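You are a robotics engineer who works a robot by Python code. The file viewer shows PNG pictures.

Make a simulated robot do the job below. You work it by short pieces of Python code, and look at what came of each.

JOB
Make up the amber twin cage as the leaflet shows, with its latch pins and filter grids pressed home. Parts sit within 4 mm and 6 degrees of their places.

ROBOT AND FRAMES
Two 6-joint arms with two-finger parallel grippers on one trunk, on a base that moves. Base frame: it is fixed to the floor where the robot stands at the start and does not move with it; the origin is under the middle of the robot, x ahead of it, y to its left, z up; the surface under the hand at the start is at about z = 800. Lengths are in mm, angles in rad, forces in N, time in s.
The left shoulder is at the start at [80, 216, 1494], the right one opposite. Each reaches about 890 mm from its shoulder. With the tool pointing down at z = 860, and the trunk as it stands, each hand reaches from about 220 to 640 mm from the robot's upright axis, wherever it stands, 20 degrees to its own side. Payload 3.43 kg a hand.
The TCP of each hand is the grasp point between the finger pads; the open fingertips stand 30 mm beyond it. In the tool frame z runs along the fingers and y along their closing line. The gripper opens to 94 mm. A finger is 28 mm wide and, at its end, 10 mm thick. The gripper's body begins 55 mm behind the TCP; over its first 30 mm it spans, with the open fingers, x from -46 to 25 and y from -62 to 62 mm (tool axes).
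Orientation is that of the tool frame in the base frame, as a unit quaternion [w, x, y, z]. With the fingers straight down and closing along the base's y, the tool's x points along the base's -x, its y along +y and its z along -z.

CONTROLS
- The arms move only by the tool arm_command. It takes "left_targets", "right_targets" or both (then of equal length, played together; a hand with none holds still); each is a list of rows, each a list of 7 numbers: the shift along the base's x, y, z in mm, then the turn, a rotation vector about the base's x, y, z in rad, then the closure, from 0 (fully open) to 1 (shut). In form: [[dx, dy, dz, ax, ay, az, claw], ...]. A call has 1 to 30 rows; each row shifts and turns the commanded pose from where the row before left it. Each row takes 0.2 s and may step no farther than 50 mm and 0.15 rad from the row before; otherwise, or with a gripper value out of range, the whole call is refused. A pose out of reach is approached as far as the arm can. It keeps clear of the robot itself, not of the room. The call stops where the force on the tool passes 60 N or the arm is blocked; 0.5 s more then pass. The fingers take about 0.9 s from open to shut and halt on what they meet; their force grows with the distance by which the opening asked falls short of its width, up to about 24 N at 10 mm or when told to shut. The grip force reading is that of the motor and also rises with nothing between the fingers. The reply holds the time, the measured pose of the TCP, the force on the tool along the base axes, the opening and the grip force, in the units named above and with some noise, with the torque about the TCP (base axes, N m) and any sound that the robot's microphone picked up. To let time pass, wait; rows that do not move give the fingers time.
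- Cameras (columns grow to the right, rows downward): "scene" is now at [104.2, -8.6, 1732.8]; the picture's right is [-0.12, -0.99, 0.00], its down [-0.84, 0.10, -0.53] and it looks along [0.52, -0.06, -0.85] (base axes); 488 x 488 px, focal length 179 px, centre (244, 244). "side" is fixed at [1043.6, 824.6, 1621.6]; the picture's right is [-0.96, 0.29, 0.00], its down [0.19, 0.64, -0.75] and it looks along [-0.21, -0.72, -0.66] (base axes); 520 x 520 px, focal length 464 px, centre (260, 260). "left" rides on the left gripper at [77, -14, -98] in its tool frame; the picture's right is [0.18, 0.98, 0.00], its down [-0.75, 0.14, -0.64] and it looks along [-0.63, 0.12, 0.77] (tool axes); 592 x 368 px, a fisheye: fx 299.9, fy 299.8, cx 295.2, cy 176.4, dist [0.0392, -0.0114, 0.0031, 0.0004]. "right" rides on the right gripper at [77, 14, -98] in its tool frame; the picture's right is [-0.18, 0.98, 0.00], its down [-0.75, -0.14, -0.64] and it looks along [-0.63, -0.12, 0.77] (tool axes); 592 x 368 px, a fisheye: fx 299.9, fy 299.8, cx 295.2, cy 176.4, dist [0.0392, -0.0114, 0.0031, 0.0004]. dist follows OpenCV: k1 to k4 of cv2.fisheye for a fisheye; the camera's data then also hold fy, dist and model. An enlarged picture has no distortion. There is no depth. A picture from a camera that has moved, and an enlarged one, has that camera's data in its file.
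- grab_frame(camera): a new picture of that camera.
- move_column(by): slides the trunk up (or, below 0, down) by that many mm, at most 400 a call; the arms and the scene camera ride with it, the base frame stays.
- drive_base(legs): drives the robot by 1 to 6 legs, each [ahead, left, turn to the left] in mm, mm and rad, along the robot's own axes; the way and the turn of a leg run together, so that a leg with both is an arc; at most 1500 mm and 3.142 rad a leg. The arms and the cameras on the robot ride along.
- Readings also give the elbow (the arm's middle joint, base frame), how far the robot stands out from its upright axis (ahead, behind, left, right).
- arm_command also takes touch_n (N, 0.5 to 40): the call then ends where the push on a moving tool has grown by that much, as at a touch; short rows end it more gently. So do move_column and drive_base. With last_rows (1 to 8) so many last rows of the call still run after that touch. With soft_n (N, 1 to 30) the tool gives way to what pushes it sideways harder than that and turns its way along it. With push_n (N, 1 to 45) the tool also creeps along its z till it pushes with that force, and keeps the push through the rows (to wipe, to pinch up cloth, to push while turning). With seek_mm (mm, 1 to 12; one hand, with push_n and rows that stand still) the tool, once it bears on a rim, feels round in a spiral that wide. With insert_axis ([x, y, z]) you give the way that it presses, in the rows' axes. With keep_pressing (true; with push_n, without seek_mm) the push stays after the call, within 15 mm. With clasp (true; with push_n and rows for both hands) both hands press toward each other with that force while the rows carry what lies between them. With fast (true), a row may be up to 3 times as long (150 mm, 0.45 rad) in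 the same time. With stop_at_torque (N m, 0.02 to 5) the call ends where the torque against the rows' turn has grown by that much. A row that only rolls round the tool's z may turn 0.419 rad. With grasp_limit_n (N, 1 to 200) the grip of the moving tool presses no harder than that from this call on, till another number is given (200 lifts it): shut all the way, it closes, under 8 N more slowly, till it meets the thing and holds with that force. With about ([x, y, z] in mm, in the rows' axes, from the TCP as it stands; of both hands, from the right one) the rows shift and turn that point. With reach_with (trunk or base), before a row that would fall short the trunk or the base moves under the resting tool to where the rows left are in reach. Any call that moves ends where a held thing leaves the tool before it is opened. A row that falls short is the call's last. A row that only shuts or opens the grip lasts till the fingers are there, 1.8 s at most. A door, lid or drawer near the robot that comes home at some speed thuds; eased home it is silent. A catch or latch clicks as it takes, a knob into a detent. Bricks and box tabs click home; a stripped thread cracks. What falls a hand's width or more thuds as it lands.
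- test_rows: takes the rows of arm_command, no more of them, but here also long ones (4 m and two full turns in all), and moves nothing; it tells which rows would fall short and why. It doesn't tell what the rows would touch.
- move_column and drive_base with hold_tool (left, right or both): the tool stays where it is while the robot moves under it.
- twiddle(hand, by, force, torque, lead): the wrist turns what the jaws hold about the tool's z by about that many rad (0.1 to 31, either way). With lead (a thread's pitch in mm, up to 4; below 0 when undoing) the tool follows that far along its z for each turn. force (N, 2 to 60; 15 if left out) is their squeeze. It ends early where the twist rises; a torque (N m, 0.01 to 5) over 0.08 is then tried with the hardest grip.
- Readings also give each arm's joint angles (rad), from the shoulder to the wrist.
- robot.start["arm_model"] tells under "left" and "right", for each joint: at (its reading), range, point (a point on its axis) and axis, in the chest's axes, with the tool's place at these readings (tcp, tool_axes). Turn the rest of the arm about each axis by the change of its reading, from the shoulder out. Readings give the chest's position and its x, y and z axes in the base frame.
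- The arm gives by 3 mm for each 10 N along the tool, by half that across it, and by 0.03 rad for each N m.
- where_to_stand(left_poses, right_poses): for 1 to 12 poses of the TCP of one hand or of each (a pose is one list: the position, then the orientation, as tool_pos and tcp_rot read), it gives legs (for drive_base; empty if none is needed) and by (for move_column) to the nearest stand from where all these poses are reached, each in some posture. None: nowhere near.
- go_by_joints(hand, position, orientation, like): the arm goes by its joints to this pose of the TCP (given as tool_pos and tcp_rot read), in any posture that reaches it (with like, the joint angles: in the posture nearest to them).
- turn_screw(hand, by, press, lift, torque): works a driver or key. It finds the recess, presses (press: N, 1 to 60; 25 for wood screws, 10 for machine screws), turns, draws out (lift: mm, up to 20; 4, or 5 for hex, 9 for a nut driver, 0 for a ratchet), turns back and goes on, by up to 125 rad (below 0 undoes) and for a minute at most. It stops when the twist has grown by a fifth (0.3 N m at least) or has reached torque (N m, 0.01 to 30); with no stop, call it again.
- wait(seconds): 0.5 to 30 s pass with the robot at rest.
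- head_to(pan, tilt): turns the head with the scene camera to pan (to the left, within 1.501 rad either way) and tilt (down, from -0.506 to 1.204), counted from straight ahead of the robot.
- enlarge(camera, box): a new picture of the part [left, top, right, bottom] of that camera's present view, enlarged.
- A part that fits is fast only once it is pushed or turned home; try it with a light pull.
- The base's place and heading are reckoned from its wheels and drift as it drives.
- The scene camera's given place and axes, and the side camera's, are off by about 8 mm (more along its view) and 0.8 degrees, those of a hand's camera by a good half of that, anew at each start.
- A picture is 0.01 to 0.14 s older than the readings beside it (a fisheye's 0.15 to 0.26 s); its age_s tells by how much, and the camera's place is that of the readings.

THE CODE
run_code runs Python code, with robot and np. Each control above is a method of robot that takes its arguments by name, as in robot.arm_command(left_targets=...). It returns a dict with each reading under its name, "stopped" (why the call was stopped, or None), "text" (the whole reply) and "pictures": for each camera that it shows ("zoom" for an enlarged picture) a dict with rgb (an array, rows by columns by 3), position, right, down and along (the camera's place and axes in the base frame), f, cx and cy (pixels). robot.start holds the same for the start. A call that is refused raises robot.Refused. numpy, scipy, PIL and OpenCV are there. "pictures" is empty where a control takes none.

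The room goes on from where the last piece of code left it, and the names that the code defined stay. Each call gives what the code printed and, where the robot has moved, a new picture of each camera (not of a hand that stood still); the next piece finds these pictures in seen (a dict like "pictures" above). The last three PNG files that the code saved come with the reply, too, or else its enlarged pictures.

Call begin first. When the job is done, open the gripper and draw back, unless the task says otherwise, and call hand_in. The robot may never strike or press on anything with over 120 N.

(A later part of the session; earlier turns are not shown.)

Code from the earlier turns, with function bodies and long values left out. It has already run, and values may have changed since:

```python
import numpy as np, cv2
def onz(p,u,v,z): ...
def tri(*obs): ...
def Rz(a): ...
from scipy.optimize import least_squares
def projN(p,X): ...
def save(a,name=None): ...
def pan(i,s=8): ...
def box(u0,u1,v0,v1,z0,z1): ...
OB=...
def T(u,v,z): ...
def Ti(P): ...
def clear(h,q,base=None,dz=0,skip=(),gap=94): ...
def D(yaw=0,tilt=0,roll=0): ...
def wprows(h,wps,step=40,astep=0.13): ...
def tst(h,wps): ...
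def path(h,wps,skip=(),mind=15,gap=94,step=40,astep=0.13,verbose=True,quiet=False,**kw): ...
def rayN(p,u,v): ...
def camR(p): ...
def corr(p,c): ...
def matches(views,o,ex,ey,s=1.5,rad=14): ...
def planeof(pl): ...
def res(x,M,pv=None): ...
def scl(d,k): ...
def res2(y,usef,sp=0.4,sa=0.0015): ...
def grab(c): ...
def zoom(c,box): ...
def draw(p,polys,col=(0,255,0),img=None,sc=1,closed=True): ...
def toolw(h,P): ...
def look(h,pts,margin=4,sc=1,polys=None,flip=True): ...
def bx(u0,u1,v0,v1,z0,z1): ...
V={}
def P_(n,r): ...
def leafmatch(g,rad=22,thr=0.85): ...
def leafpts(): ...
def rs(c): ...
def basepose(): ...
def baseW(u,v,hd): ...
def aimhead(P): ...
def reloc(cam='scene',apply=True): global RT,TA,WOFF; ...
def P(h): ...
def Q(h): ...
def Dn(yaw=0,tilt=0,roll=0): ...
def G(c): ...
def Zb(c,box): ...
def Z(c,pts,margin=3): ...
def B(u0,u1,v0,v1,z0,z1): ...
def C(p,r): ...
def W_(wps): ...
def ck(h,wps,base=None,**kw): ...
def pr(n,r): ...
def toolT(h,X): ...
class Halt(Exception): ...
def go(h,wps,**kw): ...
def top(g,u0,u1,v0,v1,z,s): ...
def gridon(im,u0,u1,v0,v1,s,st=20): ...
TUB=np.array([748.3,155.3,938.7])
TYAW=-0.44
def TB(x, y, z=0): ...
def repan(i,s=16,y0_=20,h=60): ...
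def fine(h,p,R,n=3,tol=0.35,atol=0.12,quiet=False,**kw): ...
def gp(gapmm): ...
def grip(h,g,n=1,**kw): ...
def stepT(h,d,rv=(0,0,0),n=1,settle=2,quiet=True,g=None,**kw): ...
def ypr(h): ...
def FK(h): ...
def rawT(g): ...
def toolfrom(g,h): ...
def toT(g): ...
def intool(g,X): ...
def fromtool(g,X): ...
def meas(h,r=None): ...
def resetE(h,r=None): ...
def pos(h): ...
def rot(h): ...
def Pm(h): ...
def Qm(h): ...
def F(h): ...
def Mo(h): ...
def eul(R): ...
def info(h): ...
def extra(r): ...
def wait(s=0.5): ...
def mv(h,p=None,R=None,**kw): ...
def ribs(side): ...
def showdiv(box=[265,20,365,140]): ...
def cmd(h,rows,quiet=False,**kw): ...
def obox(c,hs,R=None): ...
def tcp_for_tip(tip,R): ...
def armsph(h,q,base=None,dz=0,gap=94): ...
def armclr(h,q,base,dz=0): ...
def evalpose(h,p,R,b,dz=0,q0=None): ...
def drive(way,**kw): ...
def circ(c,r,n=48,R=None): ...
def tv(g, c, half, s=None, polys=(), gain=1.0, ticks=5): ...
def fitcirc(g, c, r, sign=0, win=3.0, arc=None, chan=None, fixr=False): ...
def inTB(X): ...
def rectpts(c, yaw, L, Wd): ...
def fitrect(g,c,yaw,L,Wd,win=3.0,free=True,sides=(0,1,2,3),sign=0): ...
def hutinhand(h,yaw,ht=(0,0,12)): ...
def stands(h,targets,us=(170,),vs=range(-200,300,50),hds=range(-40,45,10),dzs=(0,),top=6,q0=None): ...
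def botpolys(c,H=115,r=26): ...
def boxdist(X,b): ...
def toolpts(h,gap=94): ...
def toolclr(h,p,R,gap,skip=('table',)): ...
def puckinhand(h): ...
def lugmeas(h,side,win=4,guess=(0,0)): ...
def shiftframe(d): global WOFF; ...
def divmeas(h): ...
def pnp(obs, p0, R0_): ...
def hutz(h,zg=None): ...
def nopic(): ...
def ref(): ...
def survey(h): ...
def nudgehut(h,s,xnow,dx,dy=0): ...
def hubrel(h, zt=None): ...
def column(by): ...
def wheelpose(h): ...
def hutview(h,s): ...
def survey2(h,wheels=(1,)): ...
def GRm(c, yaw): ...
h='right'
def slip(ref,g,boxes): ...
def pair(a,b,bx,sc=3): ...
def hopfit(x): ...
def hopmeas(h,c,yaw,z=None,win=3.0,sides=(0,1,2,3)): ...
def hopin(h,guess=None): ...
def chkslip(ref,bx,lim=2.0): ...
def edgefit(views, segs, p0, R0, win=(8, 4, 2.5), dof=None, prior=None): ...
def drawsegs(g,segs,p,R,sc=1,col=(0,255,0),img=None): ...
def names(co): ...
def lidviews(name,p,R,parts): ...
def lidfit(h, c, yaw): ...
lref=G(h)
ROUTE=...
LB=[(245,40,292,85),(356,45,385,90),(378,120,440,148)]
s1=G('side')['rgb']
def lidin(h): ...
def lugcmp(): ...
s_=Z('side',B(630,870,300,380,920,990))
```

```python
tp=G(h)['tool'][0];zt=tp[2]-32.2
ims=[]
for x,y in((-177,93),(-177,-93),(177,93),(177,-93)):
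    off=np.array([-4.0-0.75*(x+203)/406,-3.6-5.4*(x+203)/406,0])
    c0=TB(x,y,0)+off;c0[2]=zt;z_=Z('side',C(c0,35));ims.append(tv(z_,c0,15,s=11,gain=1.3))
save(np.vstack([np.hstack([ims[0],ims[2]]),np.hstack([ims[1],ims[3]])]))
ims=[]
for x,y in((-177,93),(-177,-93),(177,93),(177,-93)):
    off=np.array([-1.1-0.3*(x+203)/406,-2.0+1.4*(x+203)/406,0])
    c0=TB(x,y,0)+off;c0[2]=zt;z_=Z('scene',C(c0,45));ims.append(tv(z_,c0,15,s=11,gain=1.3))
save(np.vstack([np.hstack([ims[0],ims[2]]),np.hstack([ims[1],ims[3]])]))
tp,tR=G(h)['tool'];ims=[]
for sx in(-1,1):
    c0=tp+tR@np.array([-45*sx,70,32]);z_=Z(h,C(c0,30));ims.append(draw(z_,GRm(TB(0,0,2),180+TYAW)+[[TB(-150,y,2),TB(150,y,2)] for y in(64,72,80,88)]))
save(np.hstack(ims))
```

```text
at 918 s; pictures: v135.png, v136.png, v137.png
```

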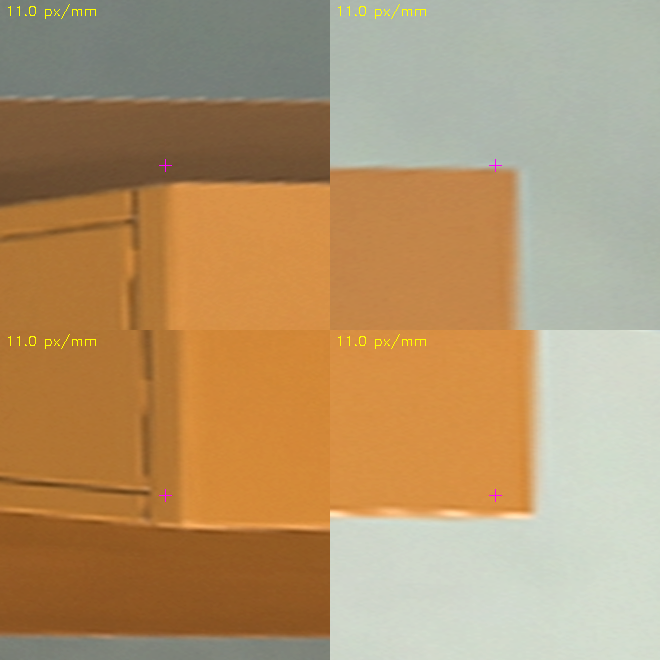

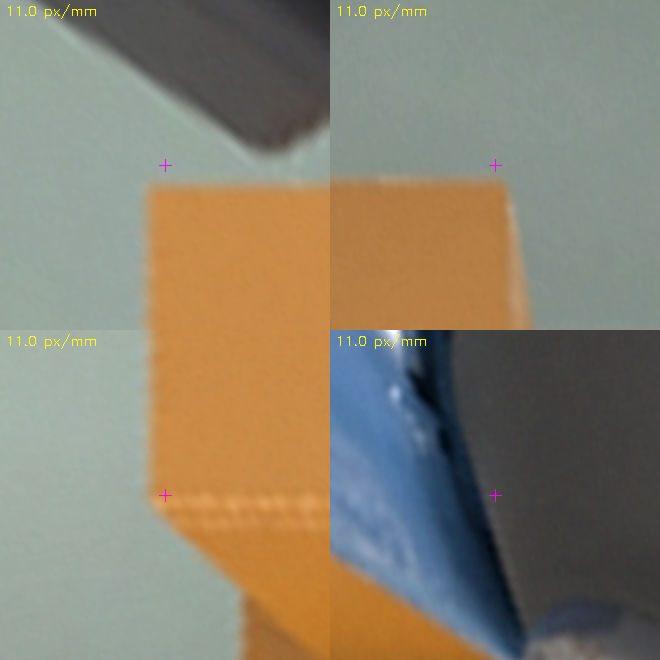

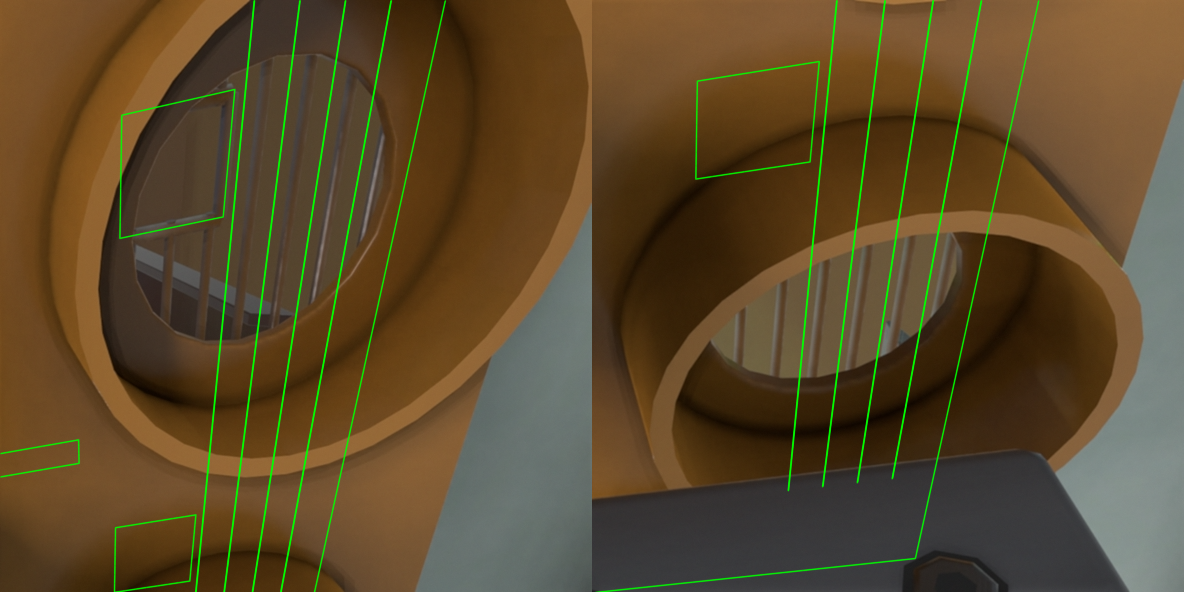

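```python
stepT(h,(1.6,0,0),rv=(0,0,-0.15))
save(lugcmp())
for i in range(11):
    r=stepT(h,(0,0,-1.5),n=1,settle=3,touch_n=7)
    print(i,P(h).round(1),Pm(h).round(1),F(h).round(1),Mo(h).round(2))
    if r['stopped'] or F(h)[2]>-0.5: break
save(lugcmp())
s_=Z('side',B(630,870,300,380,920,990));save(cv2.resize(s_['rgb'],None,fx=2.2,fy=2.2,interpolation=cv2.INTER_CUBIC))
```

```text
tool [ 728.66  153.77 1022.67] lug top z 959.7
0 [ 729.1  153.3 1020.5] [ 729.5  152.9 1021. ] [-0.1 -0.3 -5.7] [0.01 0.1  0.04]
1 [ 729.1  153.3 1019. ] [ 727.8  153.2 1019.9] [ 0.2 -0.4 -4.6] [-0.01  0.1   0.02]
2 [ 729.1  153.3 1017.5] [ 728.7  153.5 1019.2] [-0.1  0.5 -4.9] [ 0.02  0.08 -0.01]
3 [ 729.1  153.3 1016. ] [ 729.3  153.5 1016.1] [ 0.4  0.2 -5.6] [-0.05  0.07 -0.02]
4 [ 729.1  153.3 1014.5] [ 729.2  154.7 1016.1] [ 0.6 -0.3 -5.4] [-0.02  0.13 -0.01]
5 [ 729.1  153.3 1013. ] [ 728.9  154.5 1013.9] [ 1.1  0.3 -5.3] [ 0.01  0.11 -0.03]
6 [ 729.1  153.3 1011.5] [ 728.6  153.7 1012.6] [-0.1  0.6 -4.5] [-0.16 -0.01  0.  ]
7 [ 729.1  153.3 1010. ] [ 728.9  153.9 1012.7] [ 0.3  0.2 -0.9] [-0.08 -0.   -0.05]
8 [ 729.1  153.3 1008.5] [ 728.8  153.9 1012.7] [-0.8  0.6  3.3] [-0.05  0.07  0.03]
tool [ 728.85  154.12 1012.8 ] lug top z 949.8
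at 927 s; pictures: scene, right, side, v138.png, v139.png, v140.png
```

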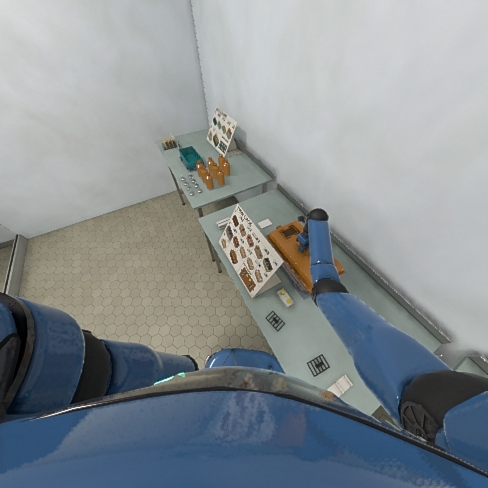

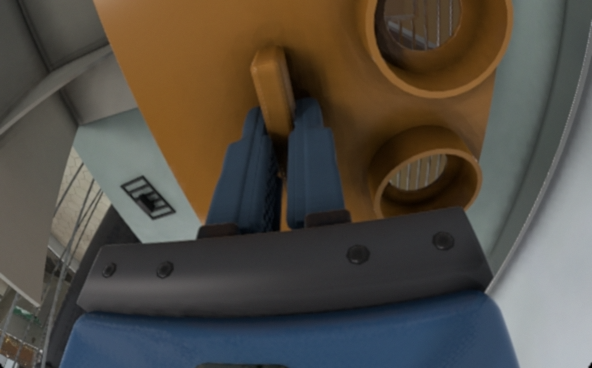

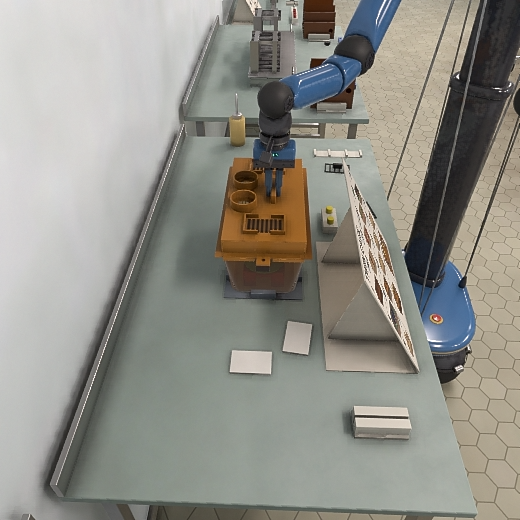

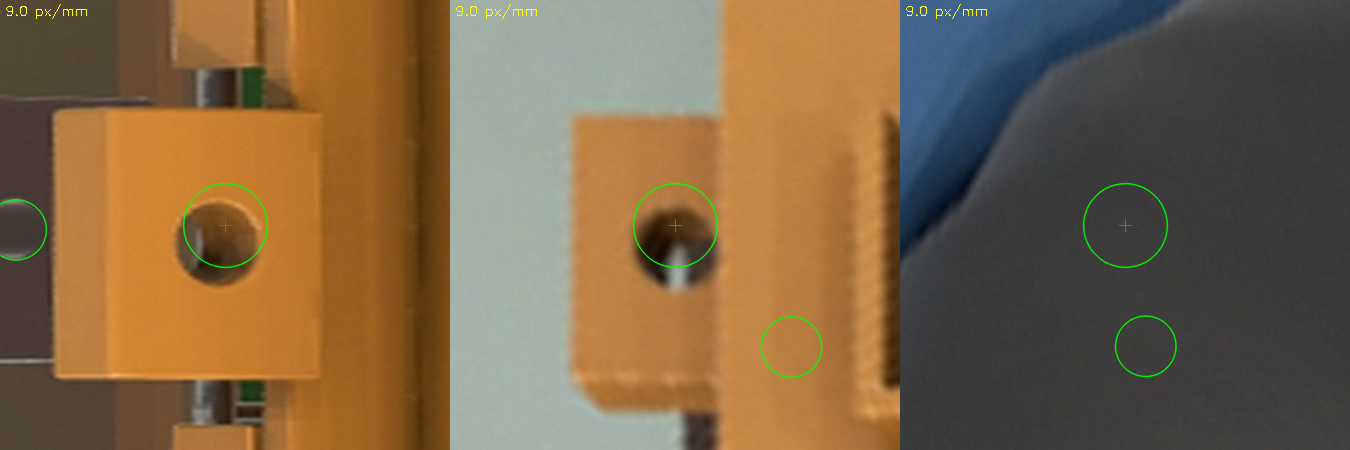

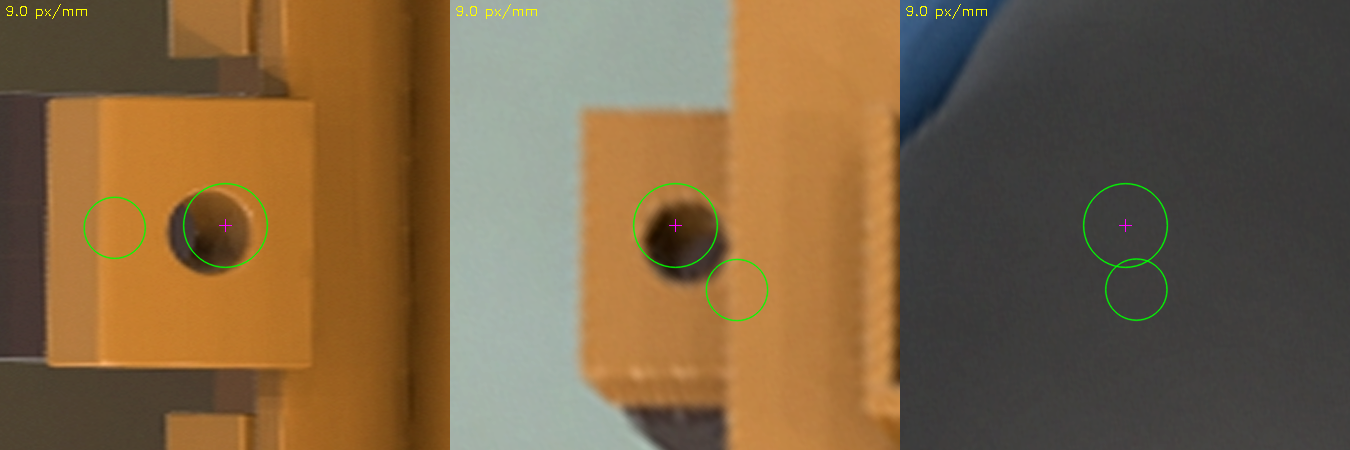

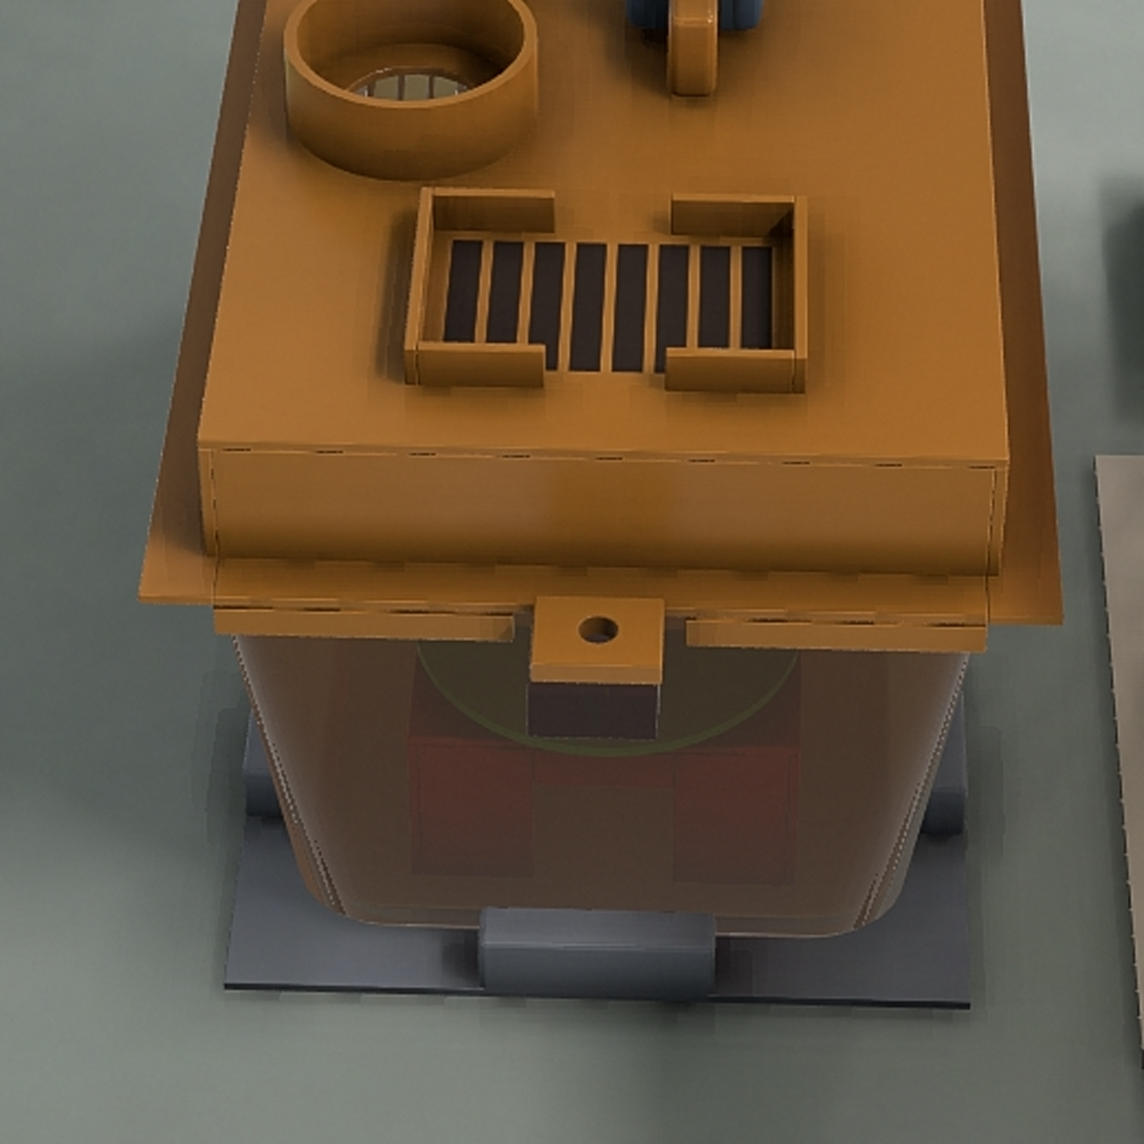

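```python
stepT(h,(0,0,1.2))
grip(h,gp(20));grip(h,gp(32),2)
stepT(h,(0,0,35),n=4,quiet=False)
ZT=980.0
OB['lid']=box(TUB[0]-95,TUB[0]+95,TUB[1]-179,TUB[1]+179,940,ZT+1)
OB['lidfl']=box(TUB[0]-108,TUB[0]+108,TUB[1]-194,TUB[1]+194,933,946)
OB['lidh']=box(TUB[0]-26,TUB[0]-12,TUB[1]-41,TUB[1]+41,ZT,ZT+24)
for s,nm in((-1,'L'),(1,'R')):
    c0=TB(45*s,51,0);OB['sock'+nm]=('c',c0[:2],32,ZT,ZT+23)
    c0=TB(125*s,0,0);OB['fr'+nm]=box(c0[0]-46,c0[0]+46,c0[1]-32,c0[1]+32,ZT,ZT+13)
    c0=TB(203*s,0,0);OB['llug'+nm]=box(c0[0]-15,c0[0]+15,c0[1]-12,c0[1]+12,938,950)
for k in('grid','gridh','hopL','hopR','divd','hutLin','pegL','hutRin','pegR','wheelR','hubR','wheelL','hubL'): OB.pop(k,None)
cR=TB(203.2,0,0)
go(h,[((745,0,1050),Dn(-90)),((cR[0]-14,cR[1]-85,1000),Dn(-90))],gap=32,verbose=True)
z_=Z(h,C(cR+[0,0,8],24));V['lugR1']=z_;print(z_['position']-cR)
save(np.hstack([z_['rgb'],cv2.resize(tv(z_,cR+[0,0,10],15,gain=1.5),(592,592))]))
```

```text
right cmd [ 729.1  153.3 1009.7] meas [ 728.8  153.8 1012.7] ypr [-90.5   0.    0.1] F [0.2 0.9 0. ] M [0.04 0.02 0.01] gap 20.0 gf 0.1 t 930.5
right cmd [ 729.1  153.3 1009.7] meas [ 729.   153.9 1012.3] ypr [-90.5  -0.    0.1] F [-0.8 -0.5 -0.4] M [0.01 0.03 0.02] gap 32.0 gf 0.1 t 931.2
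right cmd [ 729.3  153.5 1044.9] meas [ 729.8  153.9 1045.5] ypr [-90.3   0.   -0. ] F [-0.6  0.2  0.2] M [-0.01 -0.01 -0.02] gap 32.0 gf 0.1 t 932.5
[ 745.   -0. 1050.] err 0.0 mar 0.04 [ 0.27  0.32  0.    1.64  0.   -1.96  2.26] clr (13, 'lidh', 'finger')
[ 733. -133. 1000.] err 0.0 mar 0.05 [ 0.53  0.07  0.    1.82  0.   -1.89  2.  ] clr (20, 'frR', 'finger')
NOT RUN
Traceback (most recent call last):
  File "code183", line 14, in <module>
    go(h,[((745,0,1050),Dn(-90)),((cR[0]-14,cR[1]-85,1000),Dn(-90))],gap=32,verbose=True)
    ~~^^^^^^^^^^^^^^^^^^^^^^^^^^^^^^^^^^^^^^^^^^^^^^^^^^^^^^^^^^^^^^^^^^^^^^^^^^^^^^^^^^^
  File "code35", line 4, in go
    if not path(h,W_(wps),**kw): raise Halt('go')
                                 ^^^^^^^^^^^^^^^^
Halt: go
at 933 s; pictures: scene, right, side
```

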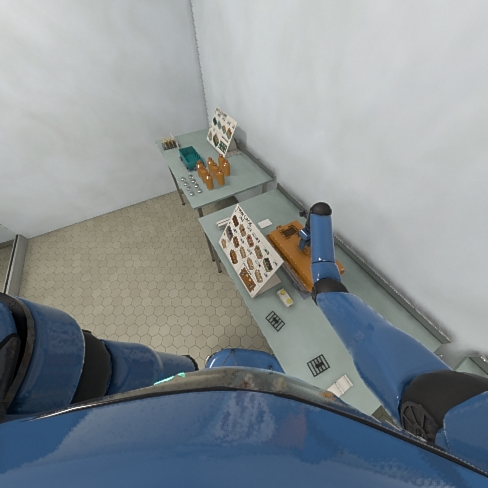

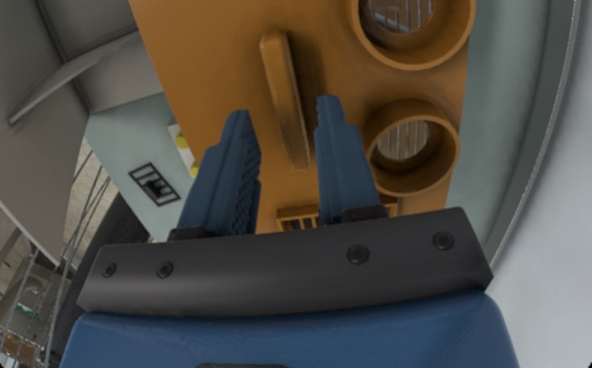

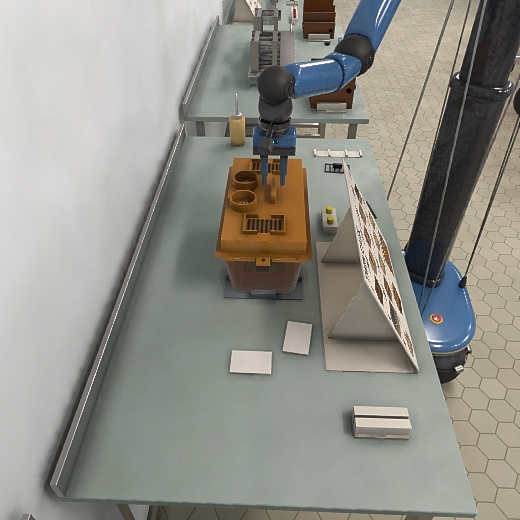

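```python
def camto(c,R,h='right'):
    return np.array(c,float)-R@np.array([77,14 if h=='right' else -14,-98.])
Rv=Dn(-90,-14);p=camto(cR+[0,0,150],Rv);print(p)
go(h,[((735,100,1052),Dn(-90)),((750,-10,1052),Dn(-90,-8)),((p[0],p[1],1030),Rv),(p,Rv)],gap=32,verbose=True,mind=10)
z_=Z(h,C(cR+[0,0,8],20));V['lugR1']=z_;print(z_['position']-cR)
save(np.hstack([z_['rgb'],cv2.resize(tv(z_,cR+[0,0,10],15,gain=1.5),(592,592))]))
```

```text
[732.74  -98.898 974.983]
[ 735.  100. 1052.] err 0.0 mar 0.14 [ 0.11  0.5   0.    1.37  0.   -1.87  2.42] clr (16, 'lidh', 'finger')
[ 750.  -10. 1052.] err 0.0 mar 0.10 [ 0.34  0.27  0.    1.72  0.12 -1.9   2.23] clr (21, 'sockR', 'finger')
[ 733.  -99. 1030.] err 0.0 mar 0.11 [ 0.56  0.07  0.    1.9   0.24 -1.86  2.04] clr (31, 'frR', 'finger')
[733. -99. 975.] err 0.0 mar 0.23 [ 0.56  0.04  0.    1.75  0.23 -1.7   2.  ] clr (18, 'llugR', 'finger')
right cmd [732.5 -99.6 975.1] meas [ 731.9 -101.7  975.6] ypr [-90.1  14.2  -0.1] F [ 0.4  0.2 -0.3] M [-0.   -0.03 -0.02] gap 32.0 gf 0.0 t 935.1
[  3.71   -5.937 151.402]
at 935 s; pictures: scene, right, side, v141.png
```

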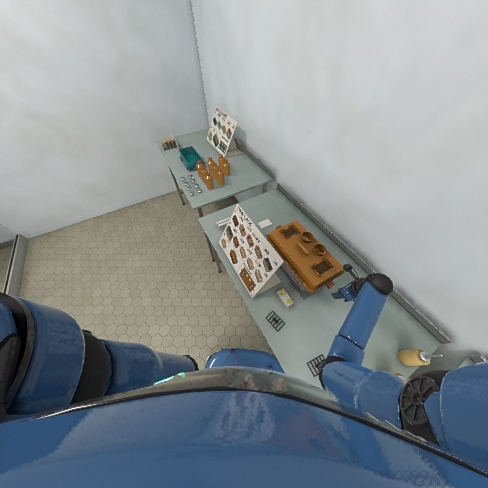

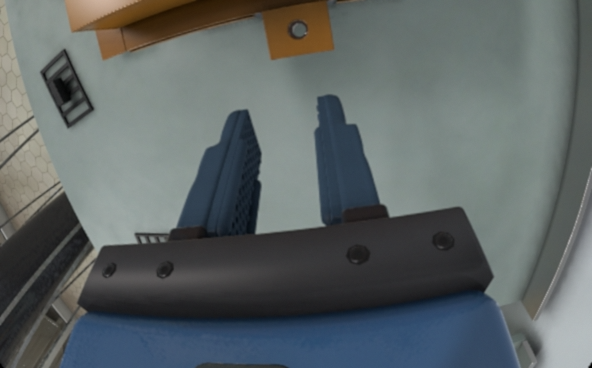

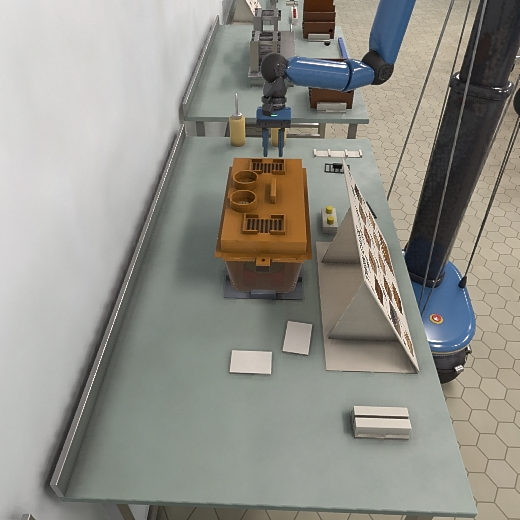

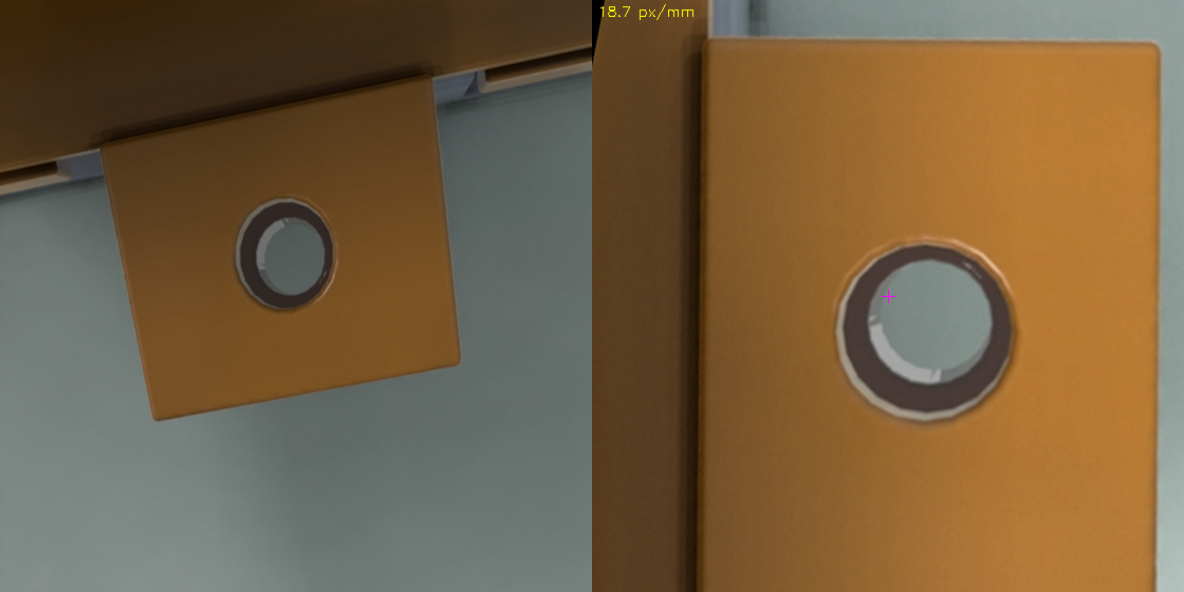

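```python
for yw in(0,45,90,-90):
    for p in[(569,6.5,855),(569,56,855),(569,56,930)]:
        R=Dn(yw);q,e,m,c=evalpose(h,p,R,basepose(),0);print(yw,p,'err %.1f mar %.2f'%(e,m),q.round(2),clear(h,q,None,0,gap=40,skip=('pins','table')))
print(OB['leaf'],OB['leafprop'],OB['leafprop2'],OB['pins'])
s_=Z('side',B(540,600,-20,80,801,850));save(s_['rgb'])
```

```text
0 (569, 6.5, 855) err 0.0 mar 0.56 [-0.08  0.    0.    1.44  0.   -1.44  1.04] (26, 'lidfl', 'body')
0 (569, 56, 855) err 0.0 mar 0.59 [-0.15  0.13  0.    1.29  0.   -1.42  1.1 ] (13, 'leaf', 'wrist')
0 (569, 56, 930) err 0.0 mar 0.34 [-0.15  0.1   0.    1.57  0.   -1.66  1.1 ] (-3, 'leaf', 'body')
45 (569, 6.5, 855) err 0.0 mar 0.56 [-0.08  0.    0.    1.44  0.   -1.44  0.25] (14, 'lidfl', 'body')
45 (569, 56, 855) err 0.0 mar 0.59 [-0.15  0.13  0.    1.29  0.   -1.42  0.31] (11, 'leaf', 'body')
45 (569, 56, 930) err 0.0 mar 0.34 [-0.15  0.1   0.    1.57  0.   -1.66  0.31] (-2, 'leaf', 'body')
90 (569, 6.5, 855) err 0.0 mar 0.56 [-0.08  0.    0.    1.44  0.   -1.44 -0.54] (13, 'lidfl', 'body')
90 (569, 56, 855) err 0.0 mar 0.59 [-0.15  0.13  0.    1.29  0.   -1.42 -0.47] (13, 'leaf', 'wrist')
90 (569, 56, 930) err 0.0 mar 0.34 [-0.15  0.1   0.    1.57  0.   -1.66 -0.47] (9, 'leaf', 'body')
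-90 (569, 6.5, 855) err 0.0 mar 0.40 [-0.08  0.    0.    1.44  0.   -1.44  2.61] (13, 'lidfl', 'body')
-90 (569, 56, 855) err 0.0 mar 0.33 [-0.15  0.13  0.    1.29  0.   -1.42  2.67] (-1, 'leafprop2', 'cam')
-90 (569, 56, 930) err 0.0 mar 0.33 [-0.15  0.1   0.    1.57  0.   -1.66  2.67] (-5, 'leaf', 'cam')
(array([493.003, 327.   , 930.353]), array([  3., 213., 154.]), array([[ 0.866,  0.   ,  0.5  ],
       [ 0.   ,  1.   ,  0.   ],
       [-0.5  ,  0.   ,  0.866]])) (array([540. , 327.5, 850. ]), array([ 60. , 162.5,  50. ]), array([[1., 0., 0.],
       [0., 1., 0.],
       [0., 0., 1.]])) (array([545. , 327.5, 895. ]), array([ 25. , 162.5,  95. ]), array([[1., 0., 0.],
       [0., 1., 0.],
       [0., 0., 1.]])) (array([562.5,  30. , 822.5]), array([22.5, 45. , 22.5]), array([[1., 0., 0.],
       [0., 1., 0.],
       [0., 0., 1.]]))
at 935 s; pictures: v142.png
```

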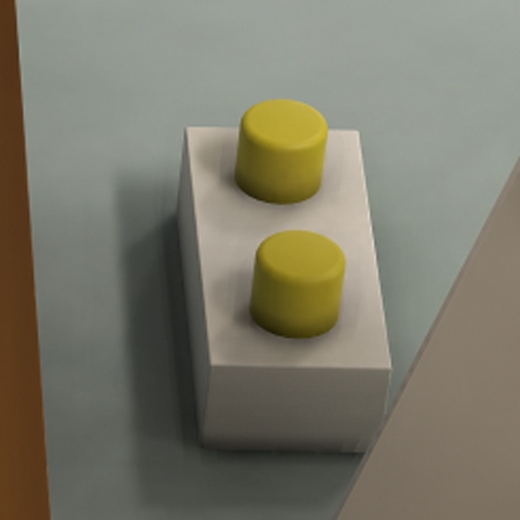

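```python
res_=[]
for yw in(0,20,45,70,90,110):
    for tl in(0,8,15):
        R=Dn(yw,tl);cs=[]
        for tip in[(569,56,825),(569,56,852)]:
            p=np.array(tip)-30*R[:,2];q,e,m,c=evalpose(h,p,R,basepose(),0);cs.append(clear(h,q,None,0,gap=34,skip=('pins','table')))
        res_.append((min(c[0] for c in cs),yw,tl,cs))
for r_ in sorted(res_,key=lambda x:-x[0])[:8]: print(r_)
grip(h,gp(40))
go(h,[((720,-130,985),Dn(-60)),((640,-130,960),Dn(20)),((575,-60,930),Dn(90))],gap=40,verbose=True)
PV=[Z(h,B(540,600,-20,85,815,845))];save(PV[0]['rgb'])
```

```text
(18, 45, 15, [(21, 'leaf', 'body'), (18, 'leaf', 'body')])
(17, 70, 15, [(19, 'lidfl', 'body'), (17, 'lidfl', 'body')])
(14, 90, 8, [(14, 'lidfl', 'body'), (14, 'lidfl', 'body')])
(13, 70, 8, [(15, 'lidfl', 'body'), (13, 'lidfl', 'body')])
(13, 90, 15, [(13, 'lidfl', 'body'), (14, 'lidfl', 'body')])
(9, 45, 8, [(12, 'leaf', 'body'), (9, 'leaf', 'body')])
(9, 70, 0, [(9, 'lidfl', 'body'), (9, 'lidfl', 'body')])
(9, 90, 0, [(13, 'leaf', 'wrist'), (9, 'leaf', 'body')])
right cmd [732.5 -99.6 975.1] meas [ 732.  -101.6  975.4] ypr [-90.1  14.2  -0.1] F [-0.3 -0.4  0. ] M [-0.01  0.03  0.02] gap 39.4 gf 0.0 t 935.9
[ 720. -130.  985.] err 0.0 mar 0.16 [ 0.5   0.04  0.    1.81 -0.   -1.85  1.5 ] clr (24, 'llugR', 'finger')
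[ 640. -130.  960.] err 0.0 mar 0.16 [ 0.38 -0.16  0.    1.94 -0.   -1.78  0.22] clr (41, 'llugR', 'finger')
[575. -60. 930.] err 0.0 mar 0.24 [ 0.06 -0.17  0.    1.85  0.   -1.68 -0.67] clr (23, 'lid', 'body')
right cmd [575.2 -59.4 929.6] meas [575.8 -57.7 928.3] ypr [89.8  0.1 -0.1] F [-0.4 -0.1 -0.1] M [-0.01  0.02 -0.02] gap 39.4 gf 0.0 t 941.7
at 942 s; pictures: scene, right, side, v143.png
```

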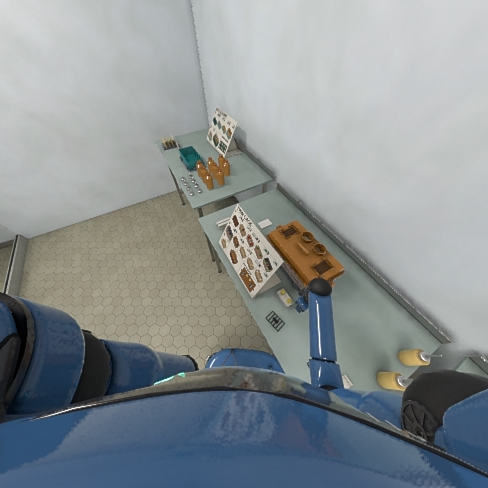

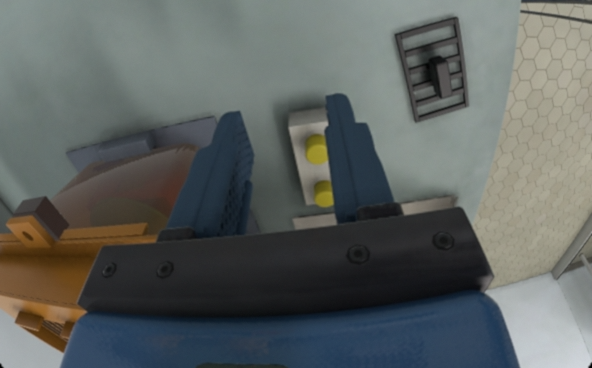

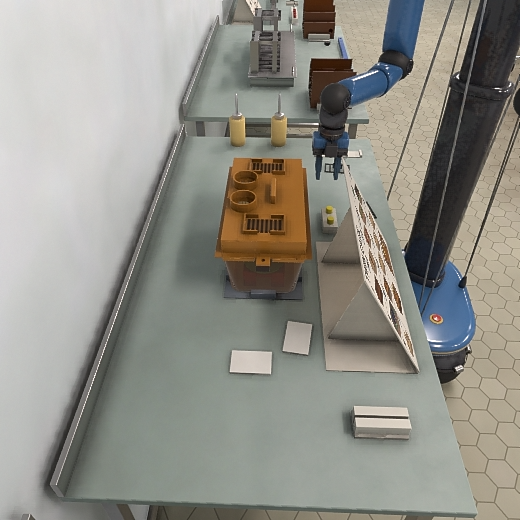

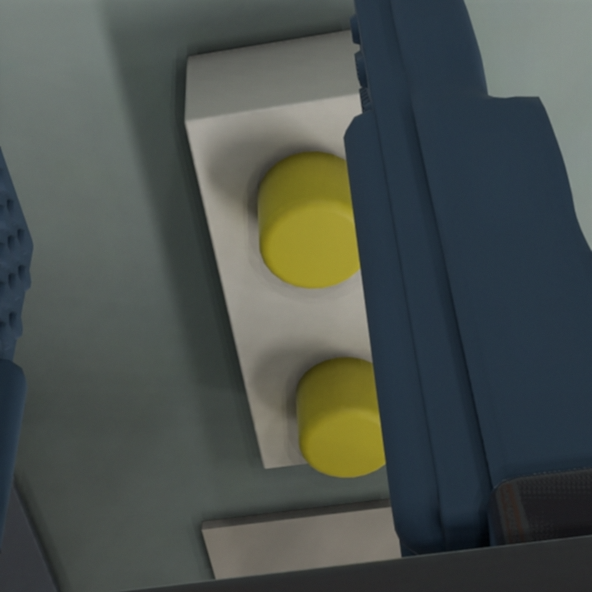

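```python
print(onz(PV[0],316,241,840),onz(PV[0],346,437,840))
print(OB['pins'])
go(h,[((560,-25,900),Dn(90))],gap=40,verbose=True,skip=('pins',))
PV.append(Z(h,B(535,590,-20,85,815,845)))
go(h,[((562,8,890),Dn(90))],gap=40,verbose=True,skip=('pins',))
PV.append(Z(h,B(535,590,-20,85,815,845)))
save(np.hstack([PV[1]['rgb'],PV[2]['rgb']]))
s_=Z('side',B(500,680,-40,100,801,1070));save(cv2.resize(s_['rgb'],None,fx=1.6,fy=1.6,interpolation=cv2.INTER_CUBIC))
```

```text
[566.398   5.582 840.   ] [567.292  54.086 840.   ]
(array([562.5,  30. , 822.5]), array([22.5, 45. , 22.5]), array([[1., 0., 0.],
       [0., 1., 0.],
       [0., 0., 1.]]))
[560. -25. 900.] err 0.0 mar 0.37 [-0.05 -0.11  0.    1.7   0.   -1.59 -0.57] clr (23, 'lidfl', 'body')
right cmd [560.1 -24.7 899.5] meas [560.4 -23.7 898. ] ypr [89.7  0.  -0.1] F [0.1 0.3 1. ] M [0.02 0.02 0.  ] gap 39.4 gf 0.1 t 942.7
[562.   8. 890.] err 0.0 mar 0.45 [-0.09 -0.03  0.    1.58 -0.   -1.56 -0.52] clr (19, 'lidfl', 'body')
right cmd [562.1   8.2 889.9] meas [562.3   8.6 889.5] ypr [89.7  0.  -0. ] F [-0.4 -0.1 -0.2] M [0.   0.   0.01] gap 39.4 gf 0.1 t 943.9
at 944 s; pictures: scene, right, side, v144.png, v145.png
```

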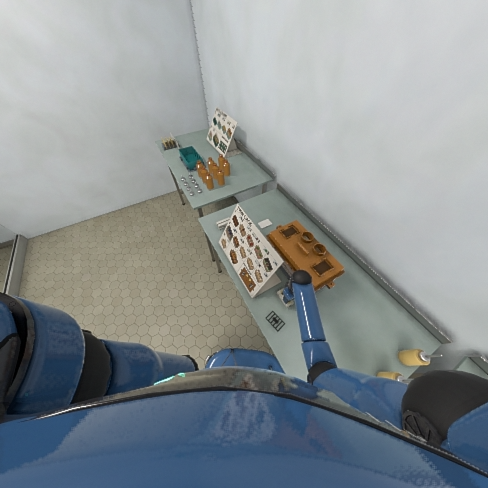

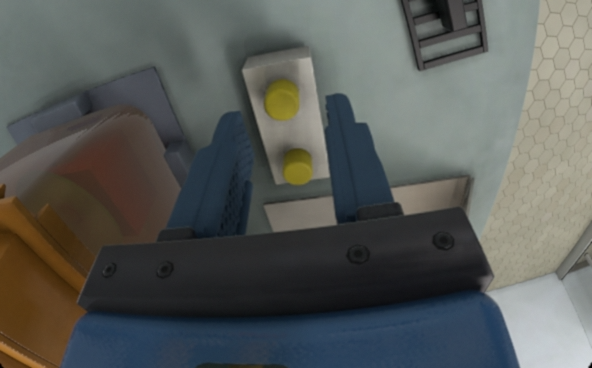

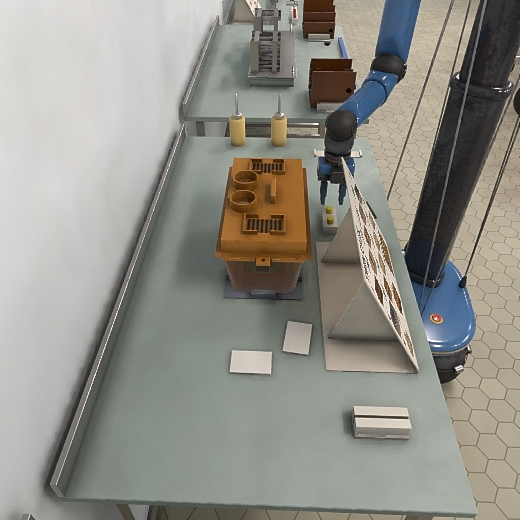

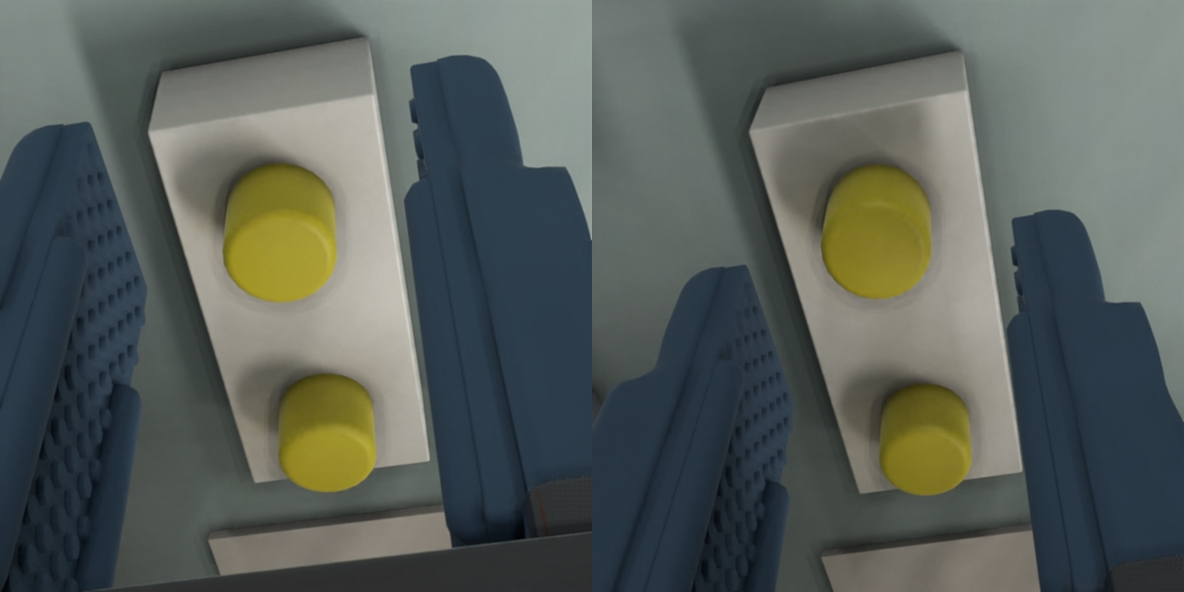

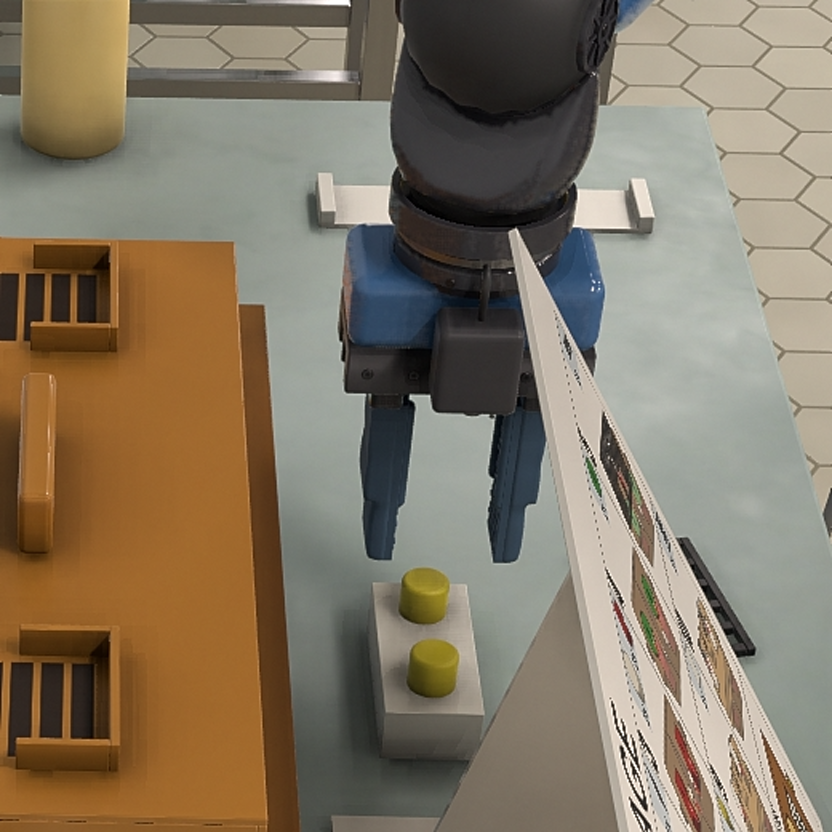

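```python
from scipy.spatial import ConvexHull
def yelmask(g):
    hsv=cv2.cvtColor(cv2.GaussianBlur(g['rgb'],(0,0),0.8),cv2.COLOR_RGB2HSV)
    return ((hsv[...,0]>22)&(hsv[...,0]<36)&(hsv[...,1]>110)&(hsv[...,2]>30)).astype(np.uint8)
def contour_near(g,X,mask=None):
    m=yelmask(g) if mask is None else mask;m=cv2.morphologyEx(m,cv2.MORPH_OPEN,np.ones((3,3),np.uint8))
    n,lab=cv2.connectedComponents(m);u,v=projN(g,np.array([X],float));k=lab[int(v[0]),int(u[0])]
    if k==0: return None
    cs,_=cv2.findContours((lab==k).astype(np.uint8),cv2.RETR_EXTERNAL,cv2.CHAIN_APPROX_NONE);return max(cs,key=len)[:,0].astype(float)+0.5
def hulld(pts2,C2):
    H=ConvexHull(pts2);return (C2@H.equations[:,:2].T+H.equations[:,2]).max(1)
AA=np.radians(np.arange(0,360,7.5));CS=np.c_[np.cos(AA),np.sin(AA),0*AA]
def headpts(r,H,e=2.0):
    return np.vstack([CS*rr+[0,0,zz] for rr,zz in((r-e,0),(r-0.3*e,-0.3*e),(r,-e),(r,-H+e),(r-0.3*e,-H+0.3*e),(r-e,-H))])
def fitpin(views,c0,r=10,H=17,free=(0,1,2,3,4)):
    Cs=[(g,contour_near(g,np.array(c0)-[0,0,3])) for g in views];x0=np.r_[c0,r,H];free=list(free)
    def f(y):
        x=x0.copy();x[free]=y;o=[]
        for g,c in Cs:
            u,v=projN(g,x[:3]+headpts(x[3],x[4]));o.append(hulld(np.c_[u,v],c[::3])+0.5)
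        return np.concatenate(o)
    s=least_squares(f,x0[free],loss='cauchy',f_scale=1.0);x=x0.copy();x[free]=s.x;return x,float(np.mean(np.abs(s.fun)<1.2))
for c0 in[(566.4,5.6,840),(567.3,54,840)]:
    print(fitpin(PV,c0))
    for g_ in PV: print('  ',fitpin([g_],c0,free=(0,1,3,4)))
print('block',tri((PV[1],149,133),(PV[2],749-592,133),(PV[0],185,121)),tri((PV[1],255,483),(PV[2],859-592,493),(PV[0],265,468)))
```

```text
(array([566.748,  10.12 , 836.328,  10.008,  17.989]), 0.4540540540540541)
   (array([567.89 ,   8.357, 840.   ,   8.537,  21.423]), 0.7016129032258065)
   (array([566.297,   8.44 , 840.   ,   9.789,  18.344]), 1.0)
   (array([565.828,   7.646, 840.   ,   9.829,  18.889]), 1.0)
(array([567.199,  61.944, 835.345,  10.076,  17.931]), 0.5323076923076923)
   (array([568.539,  58.472, 840.   ,   8.297,  20.636]), 0.6756756756756757)
   (array([566.716,  58.547, 840.   ,   9.833,  17.683]), 0.9819819819819819)
   (array([566.25 ,  57.825, 840.   ,   9.851,  18.063]), 0.9611650485436893)
block (array([586.202, -11.463, 822.122]), [0.7, 0.4, 0.4]) (array([586.868,  78.312, 822.564]), [0.7, 0.3, 0.5])
at 944 s; pictures: none, as the robot has not moved
```

```python
def pinmeas(h,c0):
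    z_=Z(h,C(np.array(c0)-[0,0,8],22));x,q=fitpin([z_],c0,r=9.85,H=18.3,free=(0,1,3,4));d=x[:3]-z_['tool'][0]
    print('pin',x.round(2),'q %.2f'%q,'-TCP',d.round(2));return x[:3],d,z_
grip(h,gp(34))
c,d,z_=pinmeas(h,(566,8,840))
stepT(h,(d[0],d[1],0))
r=stepT(h,(0,0,-(Pm(h)[2]-855)),n=5,touch_n=3,quiet=False)
c,d,z_=pinmeas(h,c)
stepT(h,(d[0],d[1],0))
c,d,z_=pinmeas(h,c);save(z_['rgb'])
```

```text
right cmd [562.1   8.2 889.9] meas [562.3   8.7 889.2] ypr [89.7  0.  -0. ] F [ 0.1  0.  -1.2] M [-0.04  0.01 -0.01] gap 34.0 gf 0.1 t 944.4
pin [565.51   7.19 840.     9.9   18.88] q 0.95 -TCP [  3.64  -1.35 -49.22]
right cmd [566.    6.4 856. ] meas [566.1   4.8 857.2] ypr [89.7  0.1 -0.1] F [ 0.   0.2 -0.4] M [ 0.    0.   -0.01] gap 34.0 gf 0.0 t 947.0
pin [566.42   7.08 840.     9.74  18.99] q 0.74 -TCP [  0.51   2.25 -16.84]
pin [566.05   7.07 840.     9.68  19.01] q 0.74 -TCP [ -0.9   -0.37 -16.29]
at 948 s; pictures: scene, right, side, v146.png
```

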